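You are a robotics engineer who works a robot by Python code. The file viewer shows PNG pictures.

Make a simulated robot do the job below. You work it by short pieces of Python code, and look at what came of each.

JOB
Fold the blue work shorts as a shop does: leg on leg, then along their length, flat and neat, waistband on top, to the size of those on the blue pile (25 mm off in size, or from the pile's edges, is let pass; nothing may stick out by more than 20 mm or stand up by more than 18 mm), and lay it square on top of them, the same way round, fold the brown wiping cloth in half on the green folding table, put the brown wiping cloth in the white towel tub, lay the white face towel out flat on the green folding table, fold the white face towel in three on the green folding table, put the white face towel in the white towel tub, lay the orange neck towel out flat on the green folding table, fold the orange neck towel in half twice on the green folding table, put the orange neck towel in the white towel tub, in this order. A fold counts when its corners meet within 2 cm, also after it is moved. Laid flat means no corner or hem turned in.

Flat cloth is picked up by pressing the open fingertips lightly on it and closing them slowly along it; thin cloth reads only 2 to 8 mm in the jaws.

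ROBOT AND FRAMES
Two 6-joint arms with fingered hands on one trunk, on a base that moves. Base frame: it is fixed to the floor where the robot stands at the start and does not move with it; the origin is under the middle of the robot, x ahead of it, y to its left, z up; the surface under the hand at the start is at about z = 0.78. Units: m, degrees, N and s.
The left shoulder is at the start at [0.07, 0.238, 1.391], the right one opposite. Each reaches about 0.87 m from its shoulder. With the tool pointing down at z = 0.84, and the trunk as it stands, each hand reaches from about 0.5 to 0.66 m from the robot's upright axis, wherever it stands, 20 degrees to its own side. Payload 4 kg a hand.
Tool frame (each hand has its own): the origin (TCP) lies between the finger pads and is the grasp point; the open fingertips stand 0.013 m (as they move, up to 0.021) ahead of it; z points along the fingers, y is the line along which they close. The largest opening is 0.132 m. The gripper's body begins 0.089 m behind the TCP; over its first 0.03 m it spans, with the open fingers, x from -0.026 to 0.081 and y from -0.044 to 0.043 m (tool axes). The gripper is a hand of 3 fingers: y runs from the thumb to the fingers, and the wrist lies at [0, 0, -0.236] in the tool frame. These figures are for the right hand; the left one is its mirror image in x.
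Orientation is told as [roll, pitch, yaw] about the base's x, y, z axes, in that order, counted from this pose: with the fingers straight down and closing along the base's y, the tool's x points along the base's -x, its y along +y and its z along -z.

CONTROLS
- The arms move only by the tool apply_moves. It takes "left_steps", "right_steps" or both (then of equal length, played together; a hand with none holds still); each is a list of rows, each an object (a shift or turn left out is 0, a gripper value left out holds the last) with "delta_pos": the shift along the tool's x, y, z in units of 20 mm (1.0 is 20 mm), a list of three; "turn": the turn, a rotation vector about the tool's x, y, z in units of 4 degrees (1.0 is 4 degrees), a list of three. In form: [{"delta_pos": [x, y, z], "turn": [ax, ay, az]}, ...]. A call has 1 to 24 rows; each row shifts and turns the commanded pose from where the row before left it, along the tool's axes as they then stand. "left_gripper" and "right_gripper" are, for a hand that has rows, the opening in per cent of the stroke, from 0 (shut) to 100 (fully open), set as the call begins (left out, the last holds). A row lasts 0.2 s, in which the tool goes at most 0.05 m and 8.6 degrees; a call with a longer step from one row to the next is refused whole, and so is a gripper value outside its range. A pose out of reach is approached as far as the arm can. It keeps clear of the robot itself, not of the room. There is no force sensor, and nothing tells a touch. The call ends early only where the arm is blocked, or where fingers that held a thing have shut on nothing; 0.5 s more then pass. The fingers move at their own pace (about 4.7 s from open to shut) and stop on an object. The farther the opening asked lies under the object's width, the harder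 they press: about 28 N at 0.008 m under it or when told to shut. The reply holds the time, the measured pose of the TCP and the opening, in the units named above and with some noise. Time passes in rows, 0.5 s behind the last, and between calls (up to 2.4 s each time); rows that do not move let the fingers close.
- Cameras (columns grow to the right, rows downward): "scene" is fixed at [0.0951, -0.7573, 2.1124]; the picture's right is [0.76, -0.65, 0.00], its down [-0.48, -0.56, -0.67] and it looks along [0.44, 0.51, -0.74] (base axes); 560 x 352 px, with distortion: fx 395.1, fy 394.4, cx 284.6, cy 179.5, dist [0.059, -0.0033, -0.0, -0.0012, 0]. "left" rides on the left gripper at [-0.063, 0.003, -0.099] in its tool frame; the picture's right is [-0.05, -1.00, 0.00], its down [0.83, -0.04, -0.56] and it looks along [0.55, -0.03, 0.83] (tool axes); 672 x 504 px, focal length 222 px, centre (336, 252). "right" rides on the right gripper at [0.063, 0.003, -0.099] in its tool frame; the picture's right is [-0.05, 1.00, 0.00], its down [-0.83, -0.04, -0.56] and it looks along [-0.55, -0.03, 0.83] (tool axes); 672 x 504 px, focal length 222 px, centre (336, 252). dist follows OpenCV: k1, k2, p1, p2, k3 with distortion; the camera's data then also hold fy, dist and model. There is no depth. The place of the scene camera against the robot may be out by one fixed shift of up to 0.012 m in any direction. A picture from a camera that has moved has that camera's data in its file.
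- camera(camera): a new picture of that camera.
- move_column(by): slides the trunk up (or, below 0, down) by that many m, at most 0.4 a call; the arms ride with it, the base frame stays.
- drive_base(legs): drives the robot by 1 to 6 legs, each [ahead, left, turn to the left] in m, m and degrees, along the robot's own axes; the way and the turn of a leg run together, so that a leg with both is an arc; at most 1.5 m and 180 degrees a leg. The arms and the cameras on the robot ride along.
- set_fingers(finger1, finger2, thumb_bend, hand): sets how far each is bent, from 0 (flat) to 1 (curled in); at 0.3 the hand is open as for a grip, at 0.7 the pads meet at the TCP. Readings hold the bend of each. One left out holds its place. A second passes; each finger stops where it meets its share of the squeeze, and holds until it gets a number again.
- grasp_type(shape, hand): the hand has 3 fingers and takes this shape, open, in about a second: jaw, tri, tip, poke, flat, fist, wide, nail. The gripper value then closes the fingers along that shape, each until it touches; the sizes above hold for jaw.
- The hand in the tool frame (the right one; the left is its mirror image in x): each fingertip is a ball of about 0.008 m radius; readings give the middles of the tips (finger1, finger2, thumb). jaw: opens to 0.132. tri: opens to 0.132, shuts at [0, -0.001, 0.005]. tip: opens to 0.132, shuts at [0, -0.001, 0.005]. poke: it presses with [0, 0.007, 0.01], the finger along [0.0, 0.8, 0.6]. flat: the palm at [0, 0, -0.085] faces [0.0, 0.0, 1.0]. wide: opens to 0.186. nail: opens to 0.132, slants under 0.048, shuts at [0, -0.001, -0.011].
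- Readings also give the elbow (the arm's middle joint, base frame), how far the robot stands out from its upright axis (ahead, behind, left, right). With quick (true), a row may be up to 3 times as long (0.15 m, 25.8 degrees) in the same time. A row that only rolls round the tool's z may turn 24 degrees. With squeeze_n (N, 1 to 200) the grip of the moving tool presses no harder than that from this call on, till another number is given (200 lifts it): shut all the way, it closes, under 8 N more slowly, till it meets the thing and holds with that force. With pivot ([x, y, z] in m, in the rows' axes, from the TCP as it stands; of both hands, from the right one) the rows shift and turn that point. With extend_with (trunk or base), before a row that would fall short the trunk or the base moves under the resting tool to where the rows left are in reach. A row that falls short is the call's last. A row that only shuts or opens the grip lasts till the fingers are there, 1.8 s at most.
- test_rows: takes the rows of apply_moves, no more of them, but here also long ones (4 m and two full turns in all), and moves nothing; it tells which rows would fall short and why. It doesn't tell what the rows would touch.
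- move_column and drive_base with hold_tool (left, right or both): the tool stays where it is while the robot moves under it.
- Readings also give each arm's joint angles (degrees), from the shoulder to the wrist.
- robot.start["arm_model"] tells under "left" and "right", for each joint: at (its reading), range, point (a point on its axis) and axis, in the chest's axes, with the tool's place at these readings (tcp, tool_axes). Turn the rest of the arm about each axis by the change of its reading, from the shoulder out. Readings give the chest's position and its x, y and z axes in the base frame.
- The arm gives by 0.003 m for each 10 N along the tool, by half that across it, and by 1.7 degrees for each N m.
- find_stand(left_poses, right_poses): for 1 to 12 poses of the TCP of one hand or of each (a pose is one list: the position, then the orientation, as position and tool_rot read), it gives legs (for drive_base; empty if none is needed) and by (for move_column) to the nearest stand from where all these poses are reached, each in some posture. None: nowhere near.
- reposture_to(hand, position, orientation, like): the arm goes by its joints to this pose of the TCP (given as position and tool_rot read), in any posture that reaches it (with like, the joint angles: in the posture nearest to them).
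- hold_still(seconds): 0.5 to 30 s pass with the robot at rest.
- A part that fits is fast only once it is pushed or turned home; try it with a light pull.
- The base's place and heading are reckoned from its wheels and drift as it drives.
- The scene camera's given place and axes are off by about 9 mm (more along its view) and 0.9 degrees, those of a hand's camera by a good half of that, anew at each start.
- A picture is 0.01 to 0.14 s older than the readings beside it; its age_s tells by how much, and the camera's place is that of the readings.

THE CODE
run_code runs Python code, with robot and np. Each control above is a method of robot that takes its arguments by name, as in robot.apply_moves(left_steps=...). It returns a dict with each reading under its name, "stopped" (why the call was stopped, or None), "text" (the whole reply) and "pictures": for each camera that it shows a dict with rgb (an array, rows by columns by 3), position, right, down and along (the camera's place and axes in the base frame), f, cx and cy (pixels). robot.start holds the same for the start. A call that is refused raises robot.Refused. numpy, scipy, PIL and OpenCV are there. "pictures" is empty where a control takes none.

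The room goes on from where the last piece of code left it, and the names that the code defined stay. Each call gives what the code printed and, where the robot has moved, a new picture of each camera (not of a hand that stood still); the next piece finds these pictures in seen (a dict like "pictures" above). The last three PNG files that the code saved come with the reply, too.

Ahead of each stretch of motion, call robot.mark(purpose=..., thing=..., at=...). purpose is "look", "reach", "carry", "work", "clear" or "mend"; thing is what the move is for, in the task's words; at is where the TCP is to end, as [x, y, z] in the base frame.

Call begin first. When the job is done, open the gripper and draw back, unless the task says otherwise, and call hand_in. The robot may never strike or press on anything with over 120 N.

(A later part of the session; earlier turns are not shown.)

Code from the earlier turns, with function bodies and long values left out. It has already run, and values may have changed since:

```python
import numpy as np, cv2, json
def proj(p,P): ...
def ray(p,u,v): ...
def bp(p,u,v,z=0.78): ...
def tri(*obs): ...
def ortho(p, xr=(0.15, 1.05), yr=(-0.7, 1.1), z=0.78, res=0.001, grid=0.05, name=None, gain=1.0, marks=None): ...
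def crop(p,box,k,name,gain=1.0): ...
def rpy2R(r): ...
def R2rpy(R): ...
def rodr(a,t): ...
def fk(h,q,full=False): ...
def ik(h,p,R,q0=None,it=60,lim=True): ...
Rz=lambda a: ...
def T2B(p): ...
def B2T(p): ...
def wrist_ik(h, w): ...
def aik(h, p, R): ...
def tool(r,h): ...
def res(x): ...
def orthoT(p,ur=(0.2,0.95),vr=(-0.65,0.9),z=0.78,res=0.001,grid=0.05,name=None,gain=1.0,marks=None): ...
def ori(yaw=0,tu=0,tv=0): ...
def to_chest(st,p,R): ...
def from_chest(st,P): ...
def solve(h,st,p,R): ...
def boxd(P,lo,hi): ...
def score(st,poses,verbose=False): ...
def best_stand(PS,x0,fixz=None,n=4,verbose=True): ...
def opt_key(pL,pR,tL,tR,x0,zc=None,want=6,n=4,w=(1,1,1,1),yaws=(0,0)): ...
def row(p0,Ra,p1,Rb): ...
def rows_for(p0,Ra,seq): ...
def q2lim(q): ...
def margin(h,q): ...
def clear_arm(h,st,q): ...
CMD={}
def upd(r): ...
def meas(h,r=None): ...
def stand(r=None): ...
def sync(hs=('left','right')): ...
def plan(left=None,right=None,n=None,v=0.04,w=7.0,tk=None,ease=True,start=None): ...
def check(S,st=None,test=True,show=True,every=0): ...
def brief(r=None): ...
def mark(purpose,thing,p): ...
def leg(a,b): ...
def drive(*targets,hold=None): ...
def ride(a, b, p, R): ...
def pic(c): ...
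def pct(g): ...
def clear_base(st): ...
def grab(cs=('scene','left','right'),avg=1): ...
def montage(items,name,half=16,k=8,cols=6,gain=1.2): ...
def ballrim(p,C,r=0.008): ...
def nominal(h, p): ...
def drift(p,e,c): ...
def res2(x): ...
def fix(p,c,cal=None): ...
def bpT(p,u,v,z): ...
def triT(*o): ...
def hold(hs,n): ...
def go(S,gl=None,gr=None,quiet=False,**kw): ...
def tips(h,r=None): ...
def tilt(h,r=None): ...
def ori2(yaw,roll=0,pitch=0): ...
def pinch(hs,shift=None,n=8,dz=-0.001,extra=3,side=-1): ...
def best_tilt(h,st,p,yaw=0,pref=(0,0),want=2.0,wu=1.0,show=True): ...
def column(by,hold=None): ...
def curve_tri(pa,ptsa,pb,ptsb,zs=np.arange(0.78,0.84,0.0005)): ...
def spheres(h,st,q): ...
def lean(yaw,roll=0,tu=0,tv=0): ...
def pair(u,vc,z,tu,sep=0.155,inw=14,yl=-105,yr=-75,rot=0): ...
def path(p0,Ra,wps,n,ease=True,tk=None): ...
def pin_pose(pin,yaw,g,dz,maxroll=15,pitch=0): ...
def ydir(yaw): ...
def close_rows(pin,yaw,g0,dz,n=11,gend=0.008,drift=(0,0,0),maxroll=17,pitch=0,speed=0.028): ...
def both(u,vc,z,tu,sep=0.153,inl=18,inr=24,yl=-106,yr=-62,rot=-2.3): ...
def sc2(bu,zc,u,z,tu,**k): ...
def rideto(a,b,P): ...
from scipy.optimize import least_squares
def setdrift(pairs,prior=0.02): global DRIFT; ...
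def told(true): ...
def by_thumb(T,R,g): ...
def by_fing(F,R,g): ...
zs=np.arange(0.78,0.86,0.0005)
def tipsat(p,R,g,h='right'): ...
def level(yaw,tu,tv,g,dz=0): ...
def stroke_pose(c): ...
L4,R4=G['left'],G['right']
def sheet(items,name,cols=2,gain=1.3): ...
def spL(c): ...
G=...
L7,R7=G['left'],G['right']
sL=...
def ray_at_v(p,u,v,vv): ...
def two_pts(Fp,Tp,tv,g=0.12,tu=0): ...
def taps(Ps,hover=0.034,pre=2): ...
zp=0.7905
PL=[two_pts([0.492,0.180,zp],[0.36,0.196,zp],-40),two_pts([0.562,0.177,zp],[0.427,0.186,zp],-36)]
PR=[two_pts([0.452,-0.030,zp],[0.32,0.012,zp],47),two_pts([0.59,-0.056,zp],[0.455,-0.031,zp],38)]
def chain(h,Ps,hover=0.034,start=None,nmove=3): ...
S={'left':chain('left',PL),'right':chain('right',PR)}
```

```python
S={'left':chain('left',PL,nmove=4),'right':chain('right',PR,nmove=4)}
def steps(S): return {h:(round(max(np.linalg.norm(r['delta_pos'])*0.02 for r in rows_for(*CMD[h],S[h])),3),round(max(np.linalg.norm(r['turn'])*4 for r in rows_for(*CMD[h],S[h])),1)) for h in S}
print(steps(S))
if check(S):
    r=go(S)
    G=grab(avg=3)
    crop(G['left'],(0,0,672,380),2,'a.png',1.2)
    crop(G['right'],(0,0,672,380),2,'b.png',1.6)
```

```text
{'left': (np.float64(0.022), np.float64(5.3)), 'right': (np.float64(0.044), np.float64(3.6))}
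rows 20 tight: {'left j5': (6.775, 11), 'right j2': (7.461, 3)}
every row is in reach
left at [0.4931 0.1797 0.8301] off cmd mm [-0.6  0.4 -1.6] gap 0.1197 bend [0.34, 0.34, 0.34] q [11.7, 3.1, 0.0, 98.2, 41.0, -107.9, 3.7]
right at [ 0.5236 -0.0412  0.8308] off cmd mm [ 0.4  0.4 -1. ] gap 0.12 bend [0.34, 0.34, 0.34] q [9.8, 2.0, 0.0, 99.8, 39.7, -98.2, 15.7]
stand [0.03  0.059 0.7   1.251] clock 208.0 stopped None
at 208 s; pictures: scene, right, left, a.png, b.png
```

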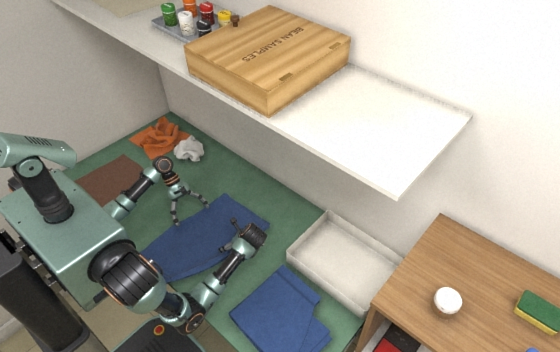

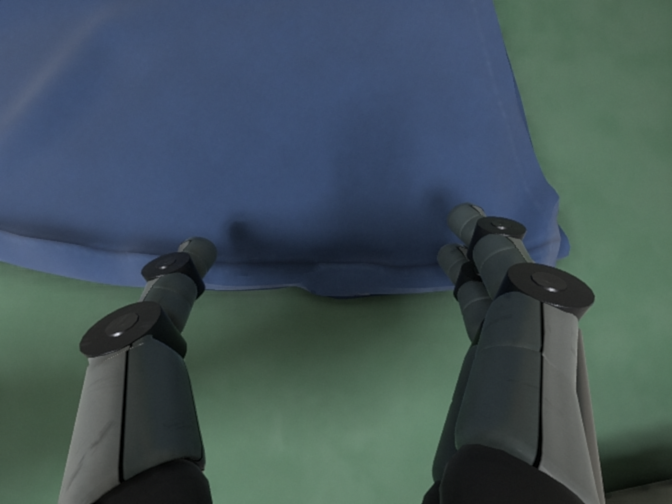

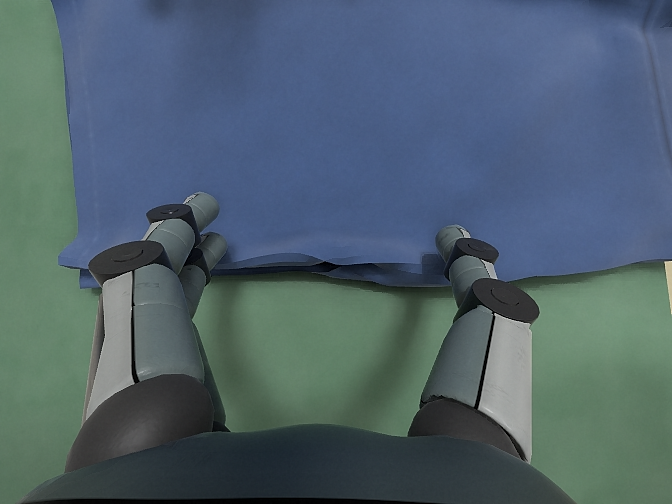

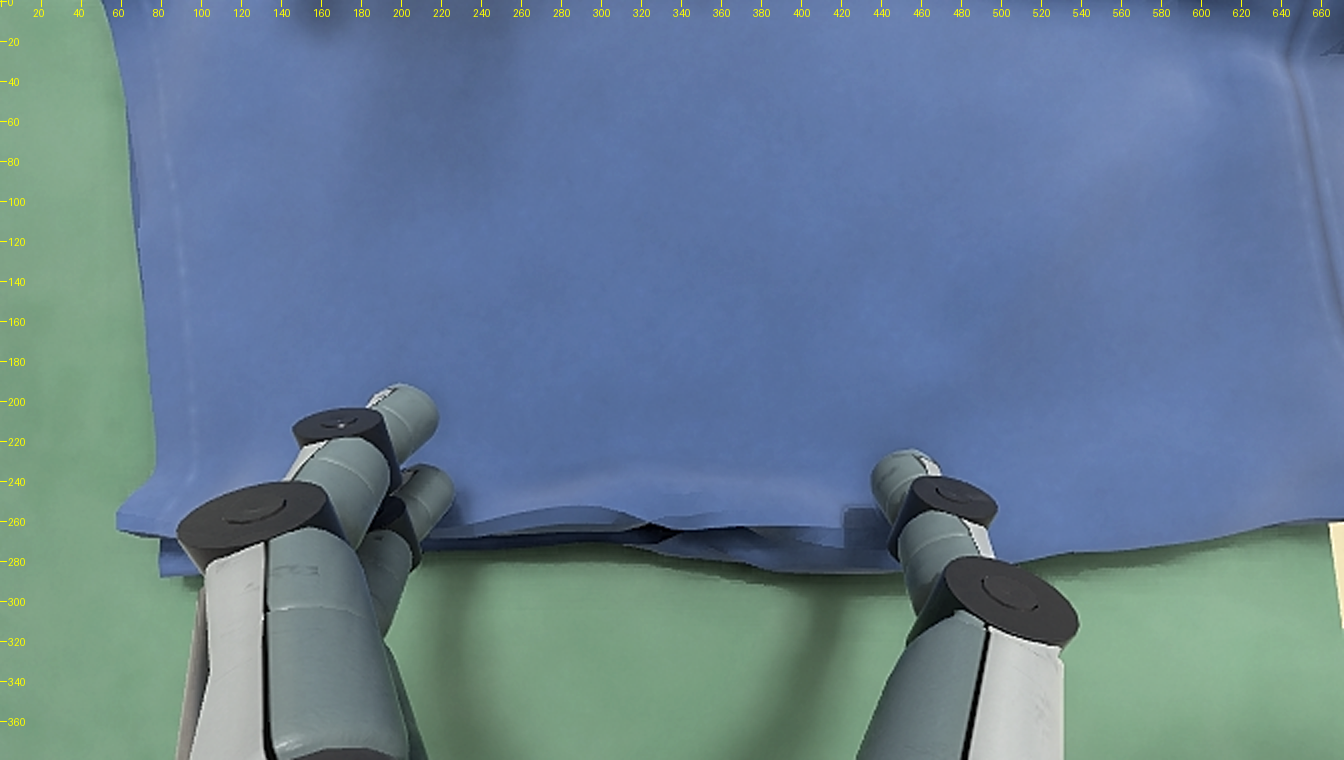

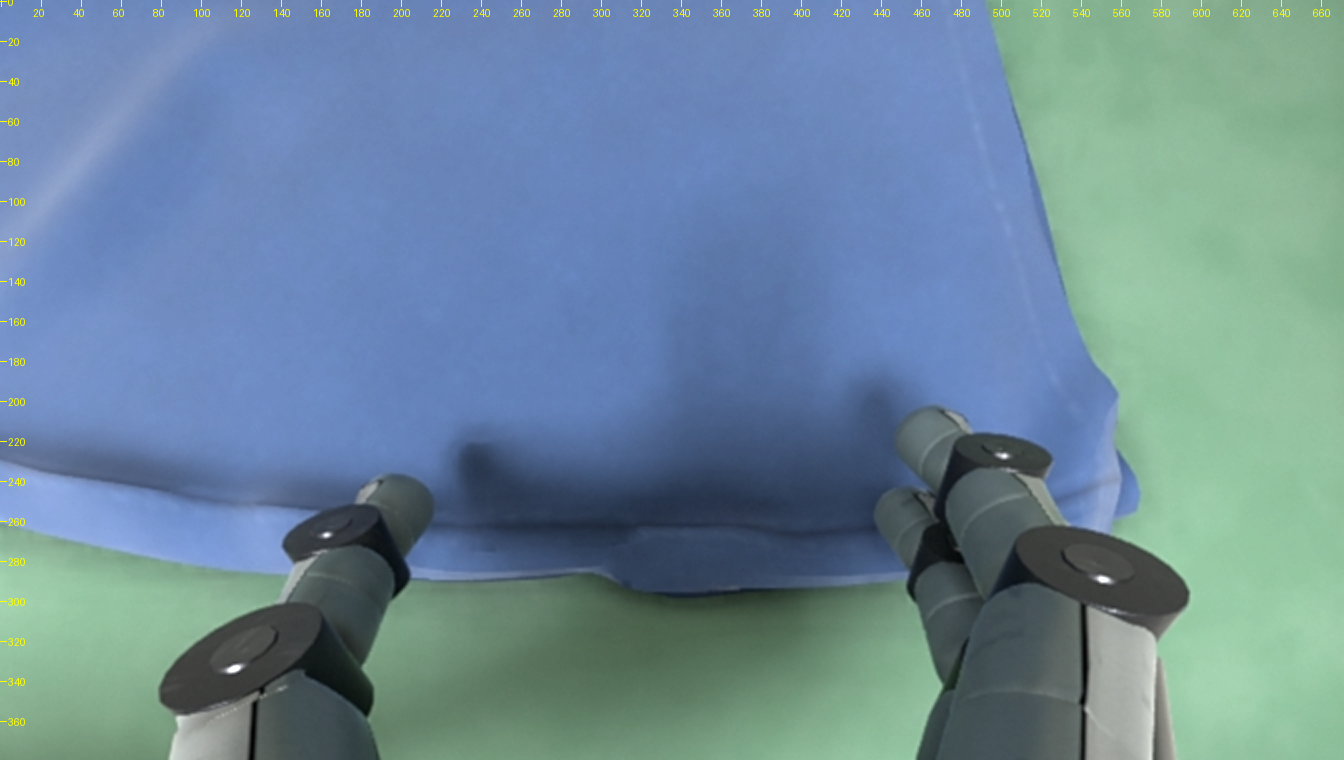

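```python
g0=0.042
RH=ori2(-90,-0.5)
TL=np.array([0.649,0.156,0.7915]); TR=np.array([0.653,-0.040,0.7915])
HL=by_thumb(TL+[0,0,0.03],RH,g0); HR=by_thumb(TR+[0,0,0.03],RH,g0)
S=plan(left=[(np.array([0.58,0.175,0.865]),ori(-96,0,-22)),(HL[0]+[-0.012,0.002,0.018],ori(-91,0,-5)),HL],right=[(np.array([0.60,-0.045,0.862]),ori(-90,0,21)),(HR[0]+[-0.012,-0.002,0.018],ori(-90,0,5)),HR],n=14)
print(steps(S))
if check(S,every=7):
    mark('reach','blue work shorts',(HL[0]+HR[0])/2-[0,0,0.03])
    r=go(S,gl=pct(g0),gr=pct(g0))
    G=grab(avg=3)
    crop(G['left'],(186,0,486,345),3,'a.png',1.2)
    crop(G['right'],(186,0,486,345),3,'b.png',1.6)
    print(tips('left'),tips('right'))
```

```text
{'left': (np.float64(0.021), np.float64(3.8)), 'right': (np.float64(0.018), np.float64(3.8))}
0 left [0.501 0.179 0.836] [  14.    2.   97.   39. -109.    4.]
0 right [ 0.529 -0.042  0.836] [ 12.   1.  98.  38. -99.  16.]
7 left [0.615 0.17  0.861] [  36.   -9.   73.    9. -108.    3.]
7 right [ 0.624 -0.045  0.86 ] [  37.   -8.   71.   10. -107.    8.]
13 left [0.679 0.156 0.825] [ 57. -14.  29.  -7. -88.  11.]
13 right [ 0.683 -0.04   0.825] [ 56. -13.  31.  -7. -89.  11.]
rows 14 tight: {'left j2': (5.039, 9), 'left j5': (2.885, 4), 'right j2': (6.552, 9), 'right j5': (6.121, 5), 'arms': (0.026, 13)}
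every row is in reach
left at [0.6775 0.1567 0.8238] off cmd mm [-1.1  0.7 -1.4] gap 0.0406 bend [0.58, 0.57, 0.58] q [54.1, -14.2, 0.0, 35.0, -8.2, -90.3, 10.8]
right at [ 0.6829 -0.0393  0.825 ] off cmd mm [ 0.4  0.7 -0.2] gap 0.041 bend [0.57, 0.57, 0.58] q [54.3, -12.9, 0.0, 35.1, -7.2, -90.5, 11.2]
stand [0.031 0.059 0.7   1.251] clock 212.0 stopped None
[[0.7052 0.1439 0.8192]
 [0.7063 0.1687 0.8185]
 [0.6474 0.1572 0.8201]] [[ 0.7114 -0.0276  0.8198]
 [ 0.7109 -0.0514  0.8201]
 [ 0.6529 -0.0395  0.8219]]
at 212 s; pictures: scene, right, left, a.png, b.png
```

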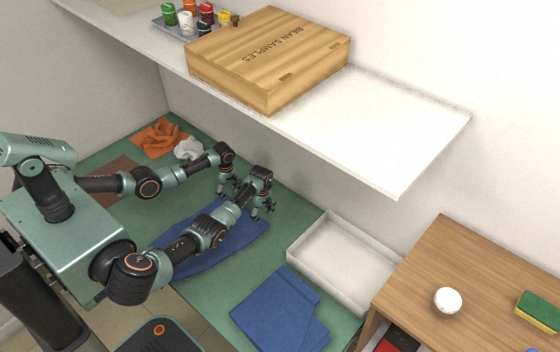

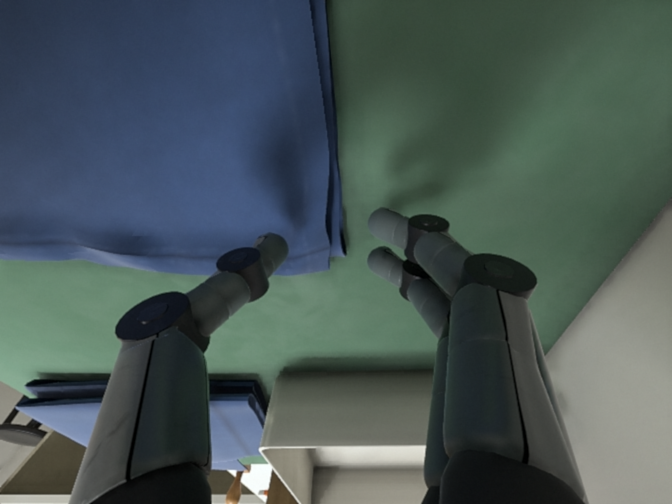

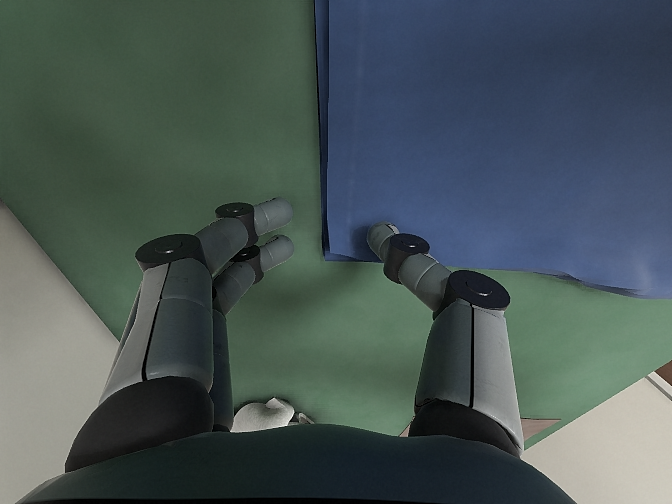

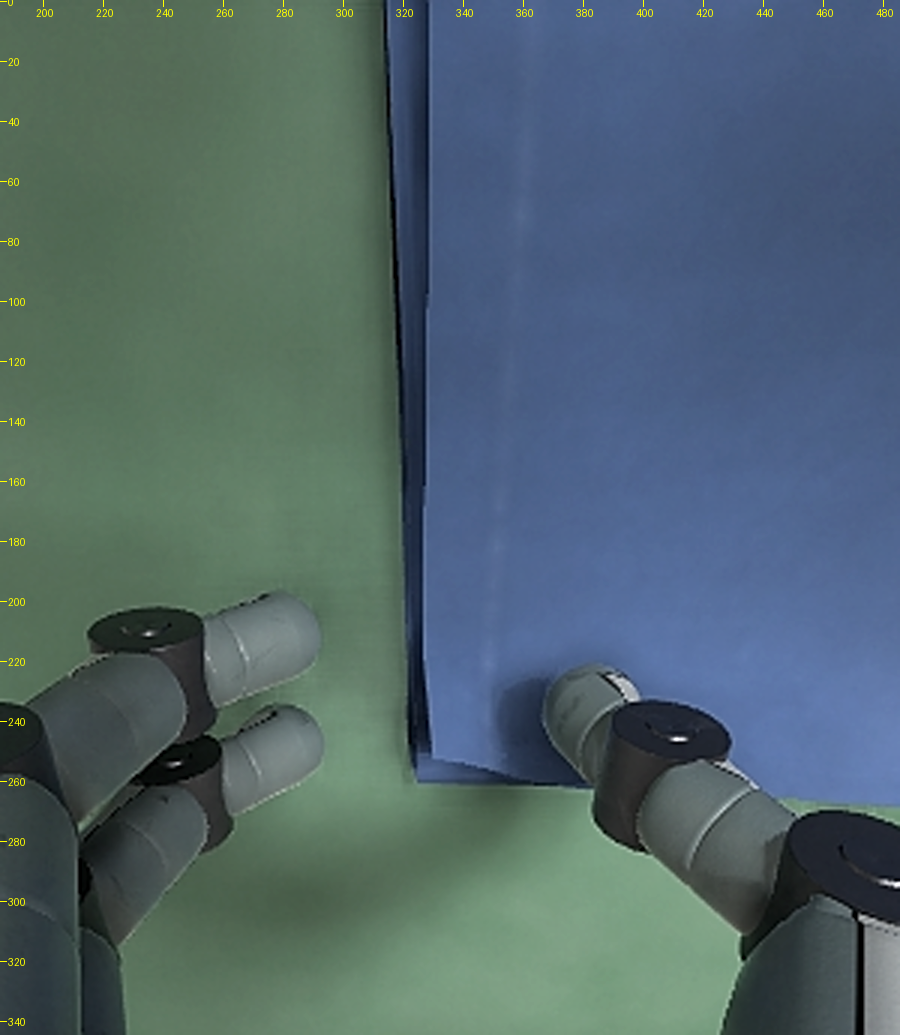

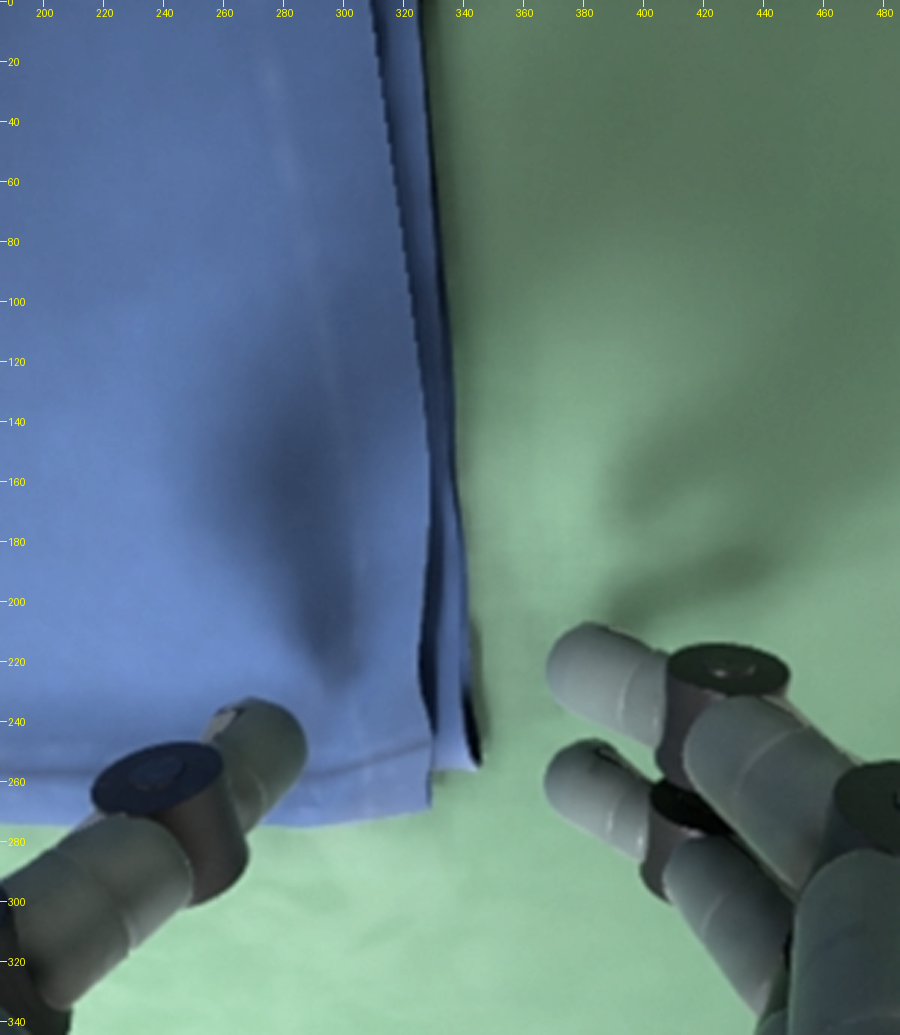

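```python
L8,R8=G['left'],G['right']
print([bpT(L8,*uv,0.79).round(3).tolist() for uv in[(328,100),(327,200),(329,251),(320,180),(322,240),(324,260)]])
print([bpT(R8,*uv,0.79).round(3).tolist() for uv in[(322,100),(328,180),(325,220),(329,267),(339,180),(342,220),(346,255)]])
TL=np.array([0.649,0.156,0.7912]); TR=np.array([0.649,-0.040,0.7912])
S={'left':[by_thumb(TL+[0,0,dz],RH,g0) for dz in(0.022,0.01,0.003,0,0)],'right':[by_thumb(TR+[0,0,dz],RH,g0) for dz in(0.022,0.01,0.003,0,0)]}
if check(S):
    r=go(S); print(tips('left'),tips('right'))
    G=grab(('left','right'),avg=2)
    crop(G['left'],(236,150,456,315),4,'a.png',1.3)
    crop(G['right'],(216,150,436,315),4,'b.png',1.6)
```

```text
[[0.681, 0.095, 0.79], [0.68, 0.148, 0.79], [0.678, 0.188, 0.79], [0.685, 0.136, 0.79], [0.683, 0.179, 0.79], [0.681, 0.196, 0.79]]
[[0.682, 0.026, 0.79], [0.682, -0.013, 0.79], [0.678, -0.038, 0.79], [0.677, -0.076, 0.79], [0.688, -0.013, 0.79], [0.689, -0.038, 0.79], [0.69, -0.066, 0.79]]
rows 5 tight: {'left j2': (5.743, 0), 'right j2': (6.339, 0), 'arms': (0.026, 2), 'left j3': (2.993, 2), 'left unreachable': (-1, 4), 'right j3': (11.717, 4)}
every row is in reach
left at [0.6787 0.1563 0.7965] off cmd mm [0.2 0.3 1.6] gap 0.0416 bend [0.58, 0.57, 0.57] q [59.2, -13.6, 0.0, 20.3, -6.9, -80.9, 12.0]
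right at [ 0.6796 -0.0394  0.7964] off cmd mm [1.  0.6 1.5] gap 0.0416 bend [0.57, 0.57, 0.57] q [55.6, -12.4, 0.0, 27.4, -6.8, -84.1, 11.7]
stand [0.03  0.059 0.7   1.251] clock 213.3 stopped None
[[0.7064 0.1435 0.7918]
 [0.7076 0.1683 0.7911]
 [0.6487 0.1569 0.7929]] [[ 0.708  -0.0278  0.7912]
 [ 0.7076 -0.0516  0.7914]
 [ 0.6495 -0.0397  0.7934]]
at 213 s; pictures: scene, right, left, a.png, b.png
```

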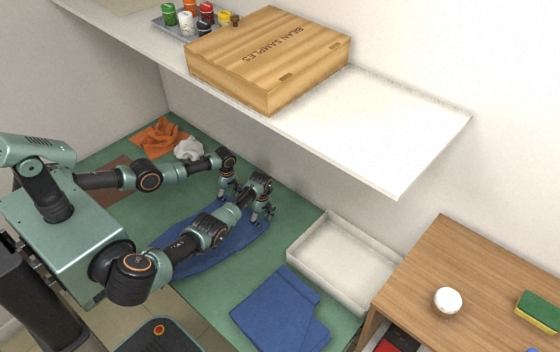

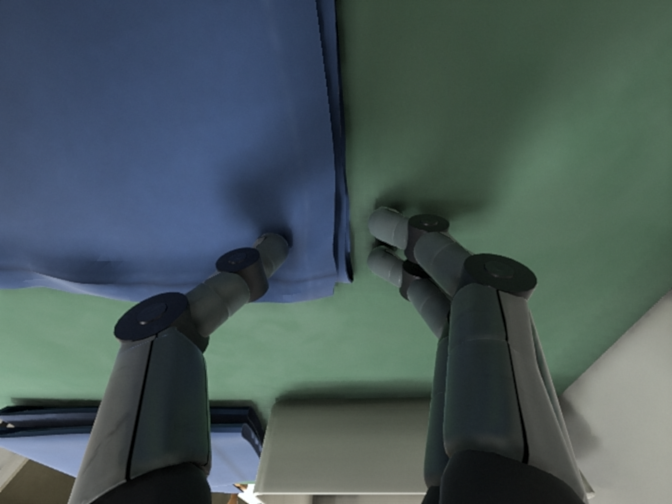

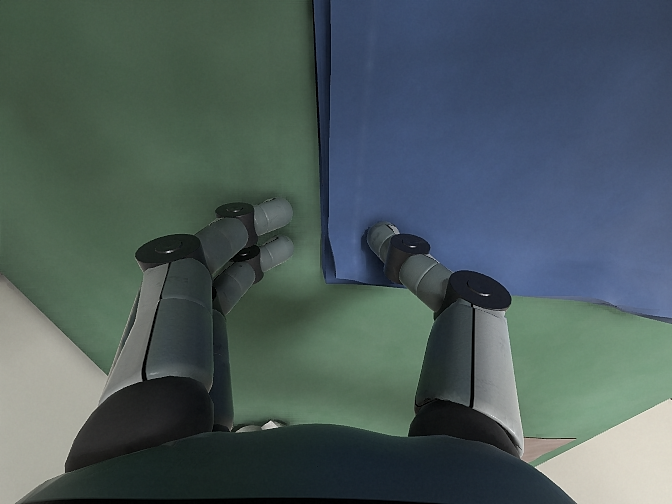

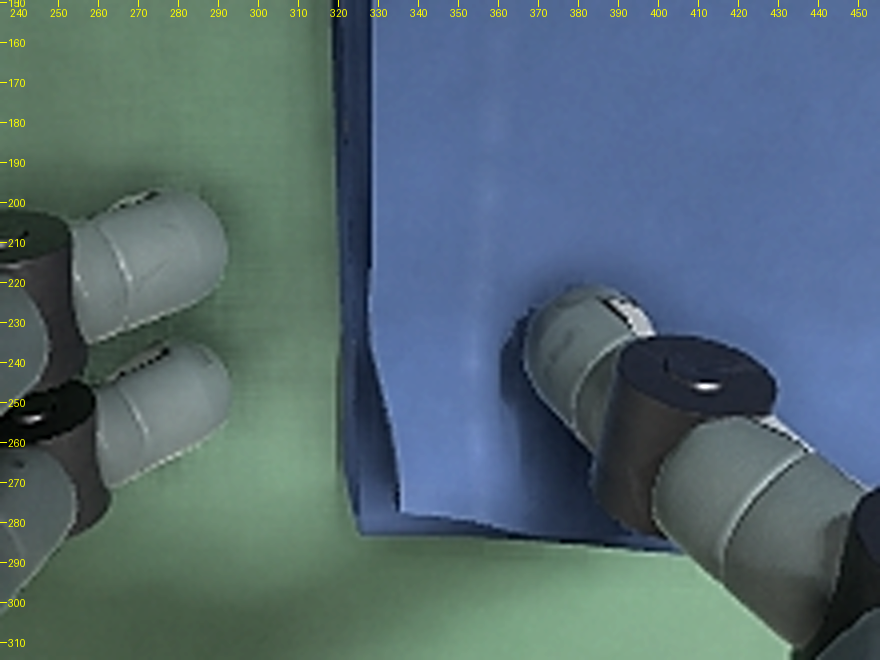

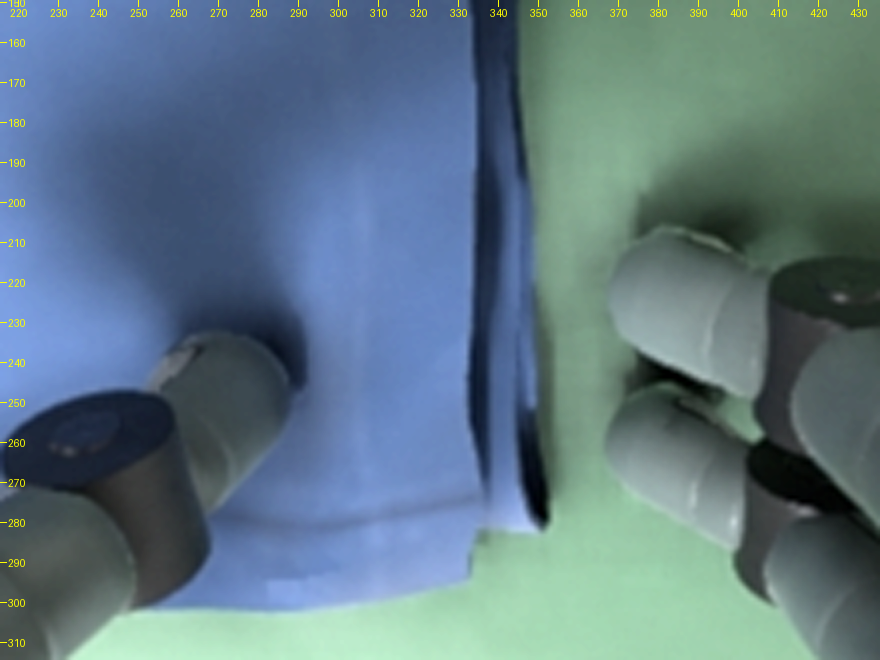

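```python
def close_thumb(T,yaw,g0,dz,n=11,gend=0.006,pitch=0,lead=1):
    out=[]
    for i in range(n):
        g=max(gend,g0-0.0056*max(0,i+1-lead+0.5))
        roll=-np.degrees(np.arcsin(np.clip((dz-0.0012)/(g+0.017),-0.28,0.28)))
        out.append(by_thumb(T,ori2(yaw,roll,pitch),g))
    return out
S={'left':close_thumb(TL,-90,g0,0.0032),'right':close_thumb(TR,-90,g0,0.0032)}
if check(S):
    r=go(S,gl=0,gr=0); print(tips('left'),tips('right'))
    G=grab(('left','right'),avg=2)
    crop(G['left'],(236,120,456,315),4,'a.png',1.3)
    crop(G['right'],(216,120,436,315),4,'b.png',1.6)
```

```text
rows 11 tight: {'left unreachable': (-1, 10), 'right unreachable': (-1, 0), 'right j2': (7.363, 4), 'right j3': (3.204, 1)}
every row is in reach
left at [0.6607 0.1564 0.7953] off cmd mm [-0.1  0.4  1.1] gap 0.0083 bend [0.74, 0.74, 0.63] q [55.8, -13.7, 0.0, 26.4, -6.9, -86.9, 11.9]
right at [ 0.663  -0.0389  0.7963] off cmd mm [2.2 1.1 2.1] gap 0.0 bend [0.7, 0.71, 0.68] q [55.2, -12.6, 0.0, 27.9, -6.3, -88.2, 11.8]
stand [0.03  0.059 0.7   1.251] clock 216.0 stopped None
[[0.6598 0.1449 0.7925]
 [0.6582 0.1688 0.7922]
 [0.6427 0.156  0.7955]] [[ 0.6698 -0.0274  0.7902]
 [ 0.6674 -0.0499  0.7907]
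 [ 0.6497 -0.0385  0.7931]]
at 216 s; pictures: scene, right, left, a.png, b.png
```

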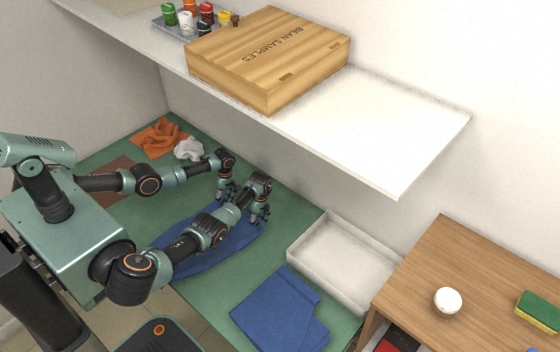

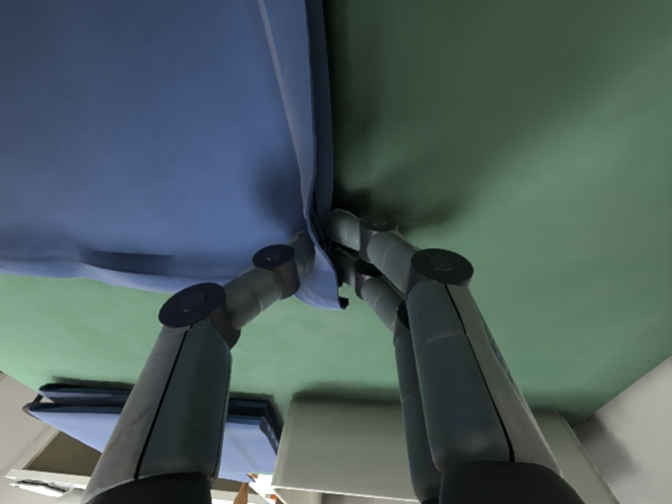

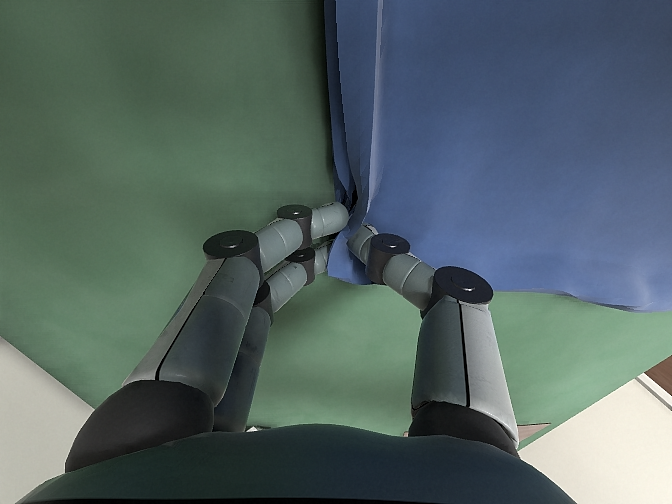

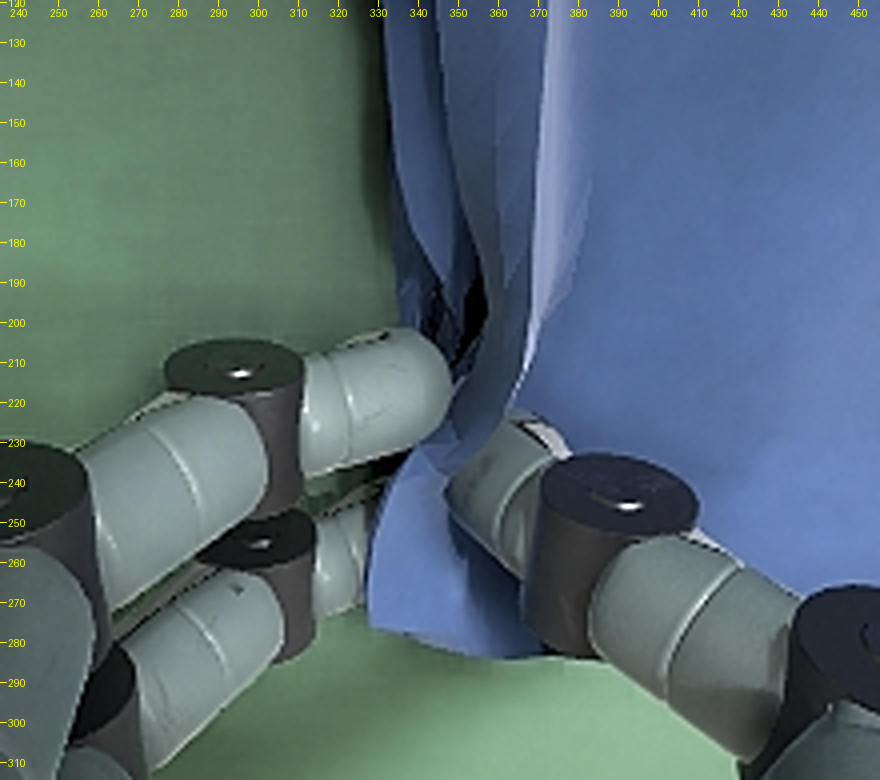

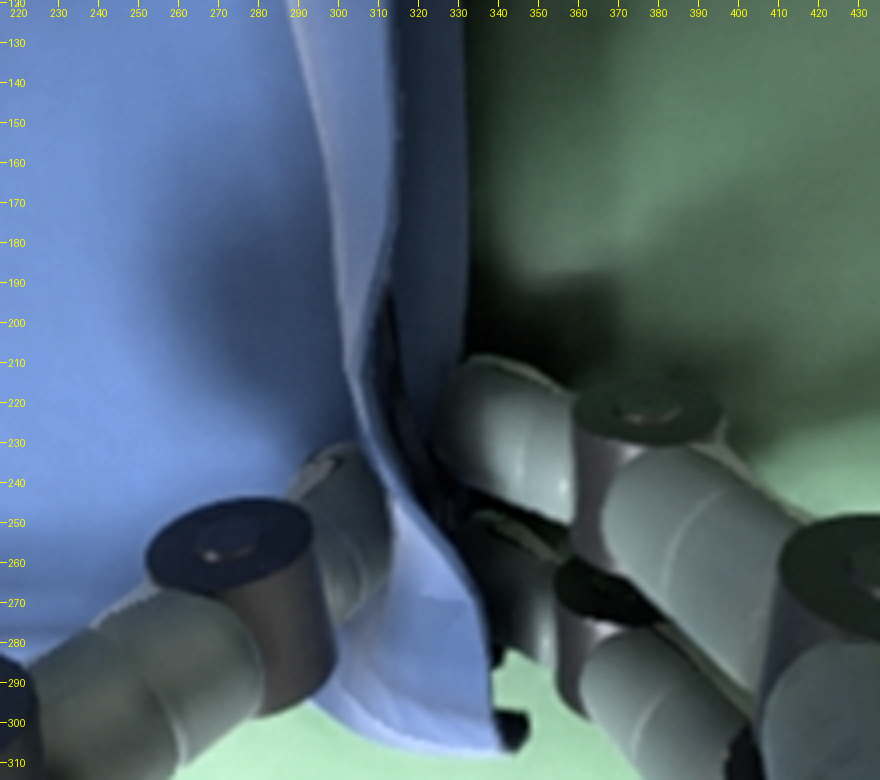

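```python
pl0,pr0=CMD['left'][0].copy(),CMD['right'][0].copy()
A1=[(pl0+[-0.001,0,0.02],CMD['left'][1]),(np.array([0.648,0.156,0.86]),ori(-90,3,-9))]
B1=[(pr0+[-0.001,0,0.02],CMD['right'][1]),(np.array([0.648,-0.040,0.86]),ori(-90,3,9))]
S=plan(left=A1,right=B1,n=7)
if check(S,every=3):
    mark('work','blue work shorts',[0.32,0.06,0.81])
    r=go(S)
    G=grab(avg=3)
    crop(G['left'],(186,0,486,345),3,'a.png',1.4)
    crop(G['right'],(186,0,486,345),3,'b.png',1.8)
    crop(G['scene'],(130,160,290,300),6,'c.png',1.6)
```

```text
0 left [0.66  0.156 0.803] [ 61. -14.  18.  -6. -84.  12.]
0 right [ 0.66  -0.04   0.803] [ 56. -12.  27.  -6. -89.  12.]
3 left [0.656 0.156 0.842] [ 47. -14.  50.  -5. -98.   9.]
3 right [ 0.656 -0.04   0.842] [  46.  -12.   53.   -4. -100.    9.]
6 left [0.648 0.156 0.86 ] [  41.  -13.   64.   -1. -102.    7.]
6 right [ 0.648 -0.04   0.86 ] [  40.  -12.   66.   -0. -103.    8.]
rows 7 tight: {'left j2': (2.9, 6), 'left j3': (3.569, 0), 'right j2': (4.088, 6), 'arms': (0.026, 0)}
every row is in reach
left at [0.6447 0.1559 0.8588] off cmd mm [-3.3 -0.1 -1.2] gap 0.0042 bend [0.74, 0.74, 0.64] q [39.4, -13.5, 0.0, 67.2, -2.0, -102.7, 7.3]
right at [ 0.6472 -0.0383  0.8594] off cmd mm [-0.8  1.7 -0.6] gap 0.0 bend [0.71, 0.71, 0.68] q [39.6, -11.9, 0.0, 67.5, -0.5, -103.4, 7.5]
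stand [0.031 0.059 0.7   1.251] clock 218.2 stopped None
at 218 s; pictures: scene, right, left, a.png, b.png, c.png
```

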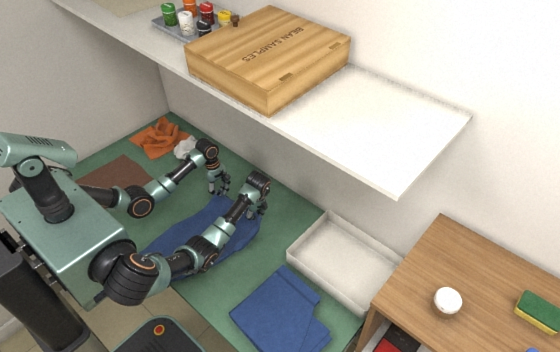

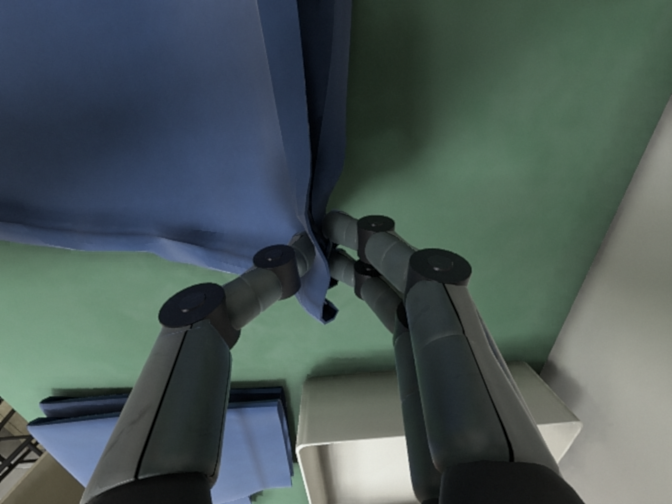

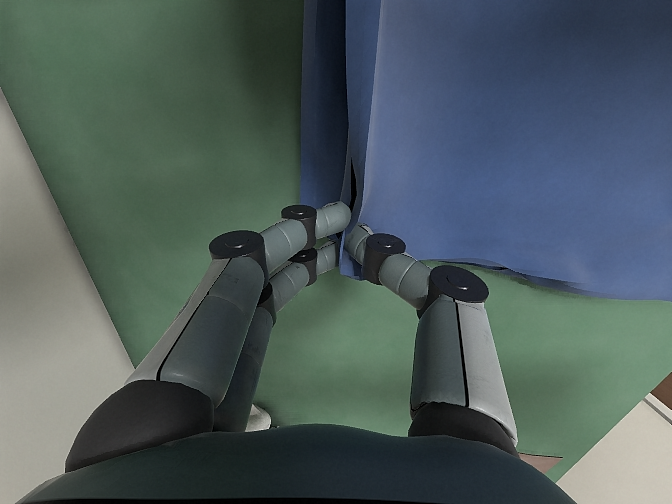

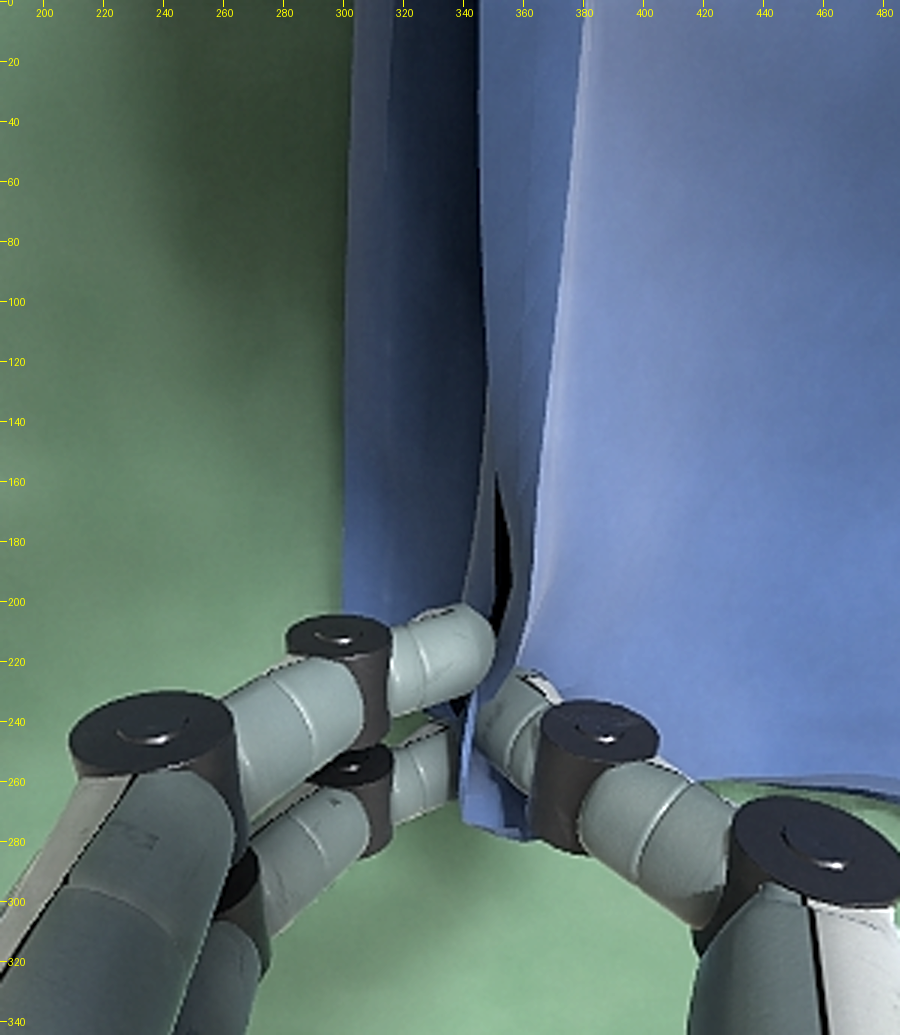

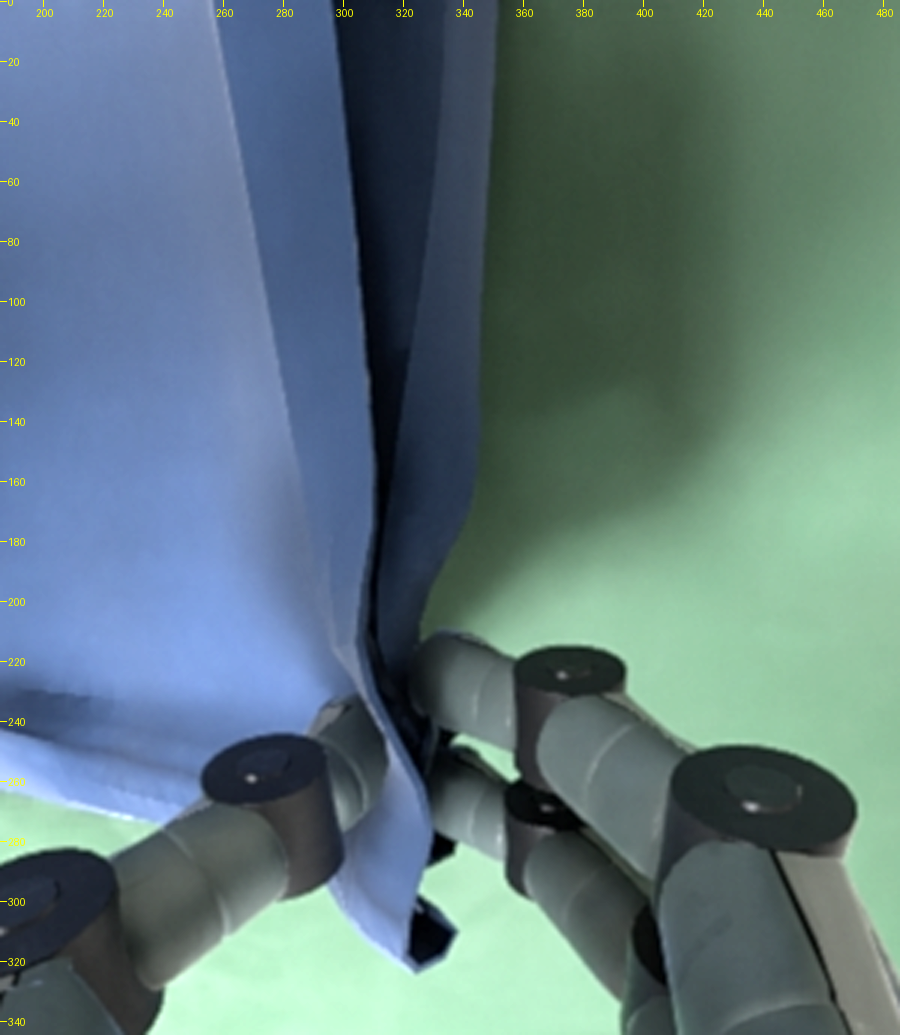

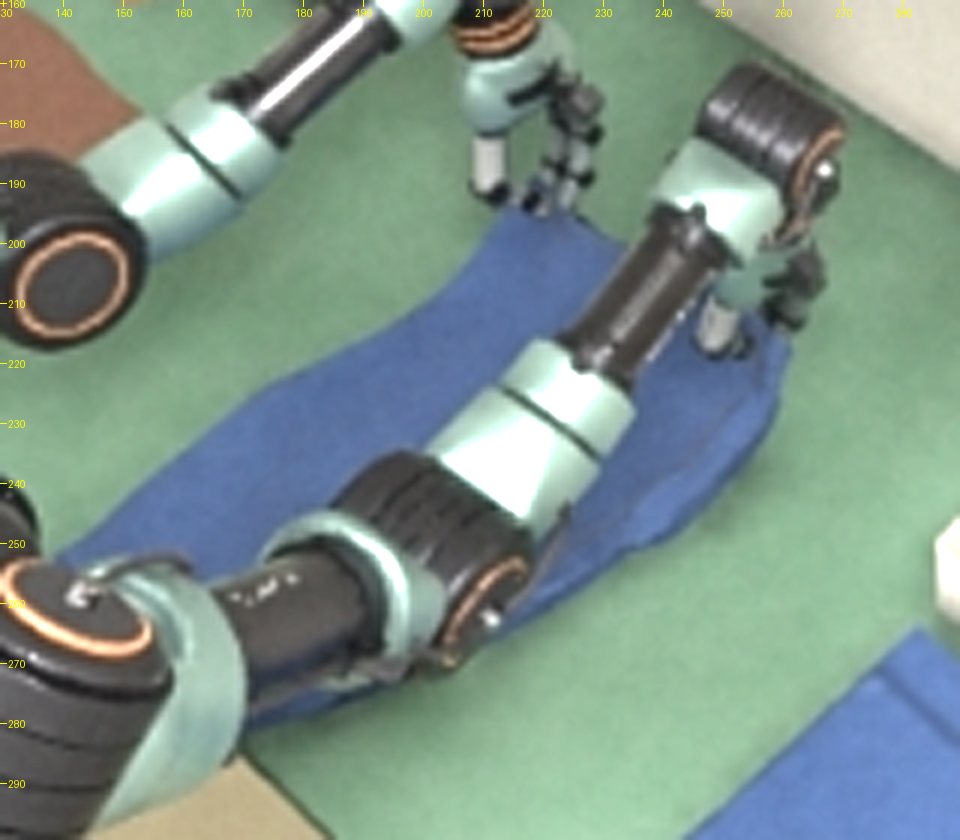

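```python
print([bpT(G['left'],*uv,0.79).round(3).tolist() for uv in[(303,20),(300,120),(300,205),(328,236)]])
S=plan(left=[(pl0+[0.0,0,0.018],ori(-90,0,-2)),(pl0+[0.002,0,0.005],ori(-90,0,0))],right=[(pr0+[0.0,0,0.018],ori(-90,0,2)),(pr0+[0.001,0,0.005],ori(-90,0,0))],n=6)
mark('mend','blue work shorts',[0.665,0.175,0.795])
if check(S):
    r=go(S,quiet=True)
    T0=tips('left')[2].astype(float); print(T0)
    p=CMD['left'][0]
    rows=[(p+[0.0015*(i+1),0,0.0005*(i+1)],ori(-90,0,0)) for i in range(5)]
    S2=plan(left=[(rows[-1][0]+[0.006,0.004,0.022],ori(-80,3,-3)),(np.array([0.672,0.182,0.84]),ori(-45,2,-3))],n=8,start={'left':rows[-1]})
    S={'left':rows+S2['left']}; print(steps(S))
    if check(S):
        r=go(S,gl=pct(0.05))
        G=grab(('left','right'),avg=3)
        crop(G['left'],(186,60,536,345),3.4,'a.png',1.4)
```

```text
[[0.672, 0.043, 0.79], [0.674, 0.096, 0.79], [0.675, 0.156, 0.79], [0.65, 0.181, 0.79]]
rows 6 tight: {'left j2': (2.912, 0), 'right j2': (4.067, 0), 'arms': (0.026, 5)}
every row is in reach
[0.6463 0.1545 0.7994]
{'left': (np.float64(0.01), np.float64(8.4))}
rows 13 tight: {'left j2': (4.045, 0), 'arms': (0.026, 1)}
every row is in reach
left at [0.67   0.1833 0.8392] off cmd mm [-2.   1.3 -0.8] gap 0.0509 bend [0.55, 0.55, 0.55] q [45.2, -11.8, 0.0, 54.3, -5.9, -96.9, 51.6]
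right at [ 0.6617 -0.0394  0.7999] off cmd mm [-0.1  0.6  0.7] gap 0.0 bend [0.71, 0.71, 0.68] q [46.5, -13.6, 0.0, 44.5, -9.2, -91.6, 9.9]
stand [0.031 0.059 0.7   1.251] clock 222.9 stopped None
at 223 s; pictures: scene, right, left, a.png
```

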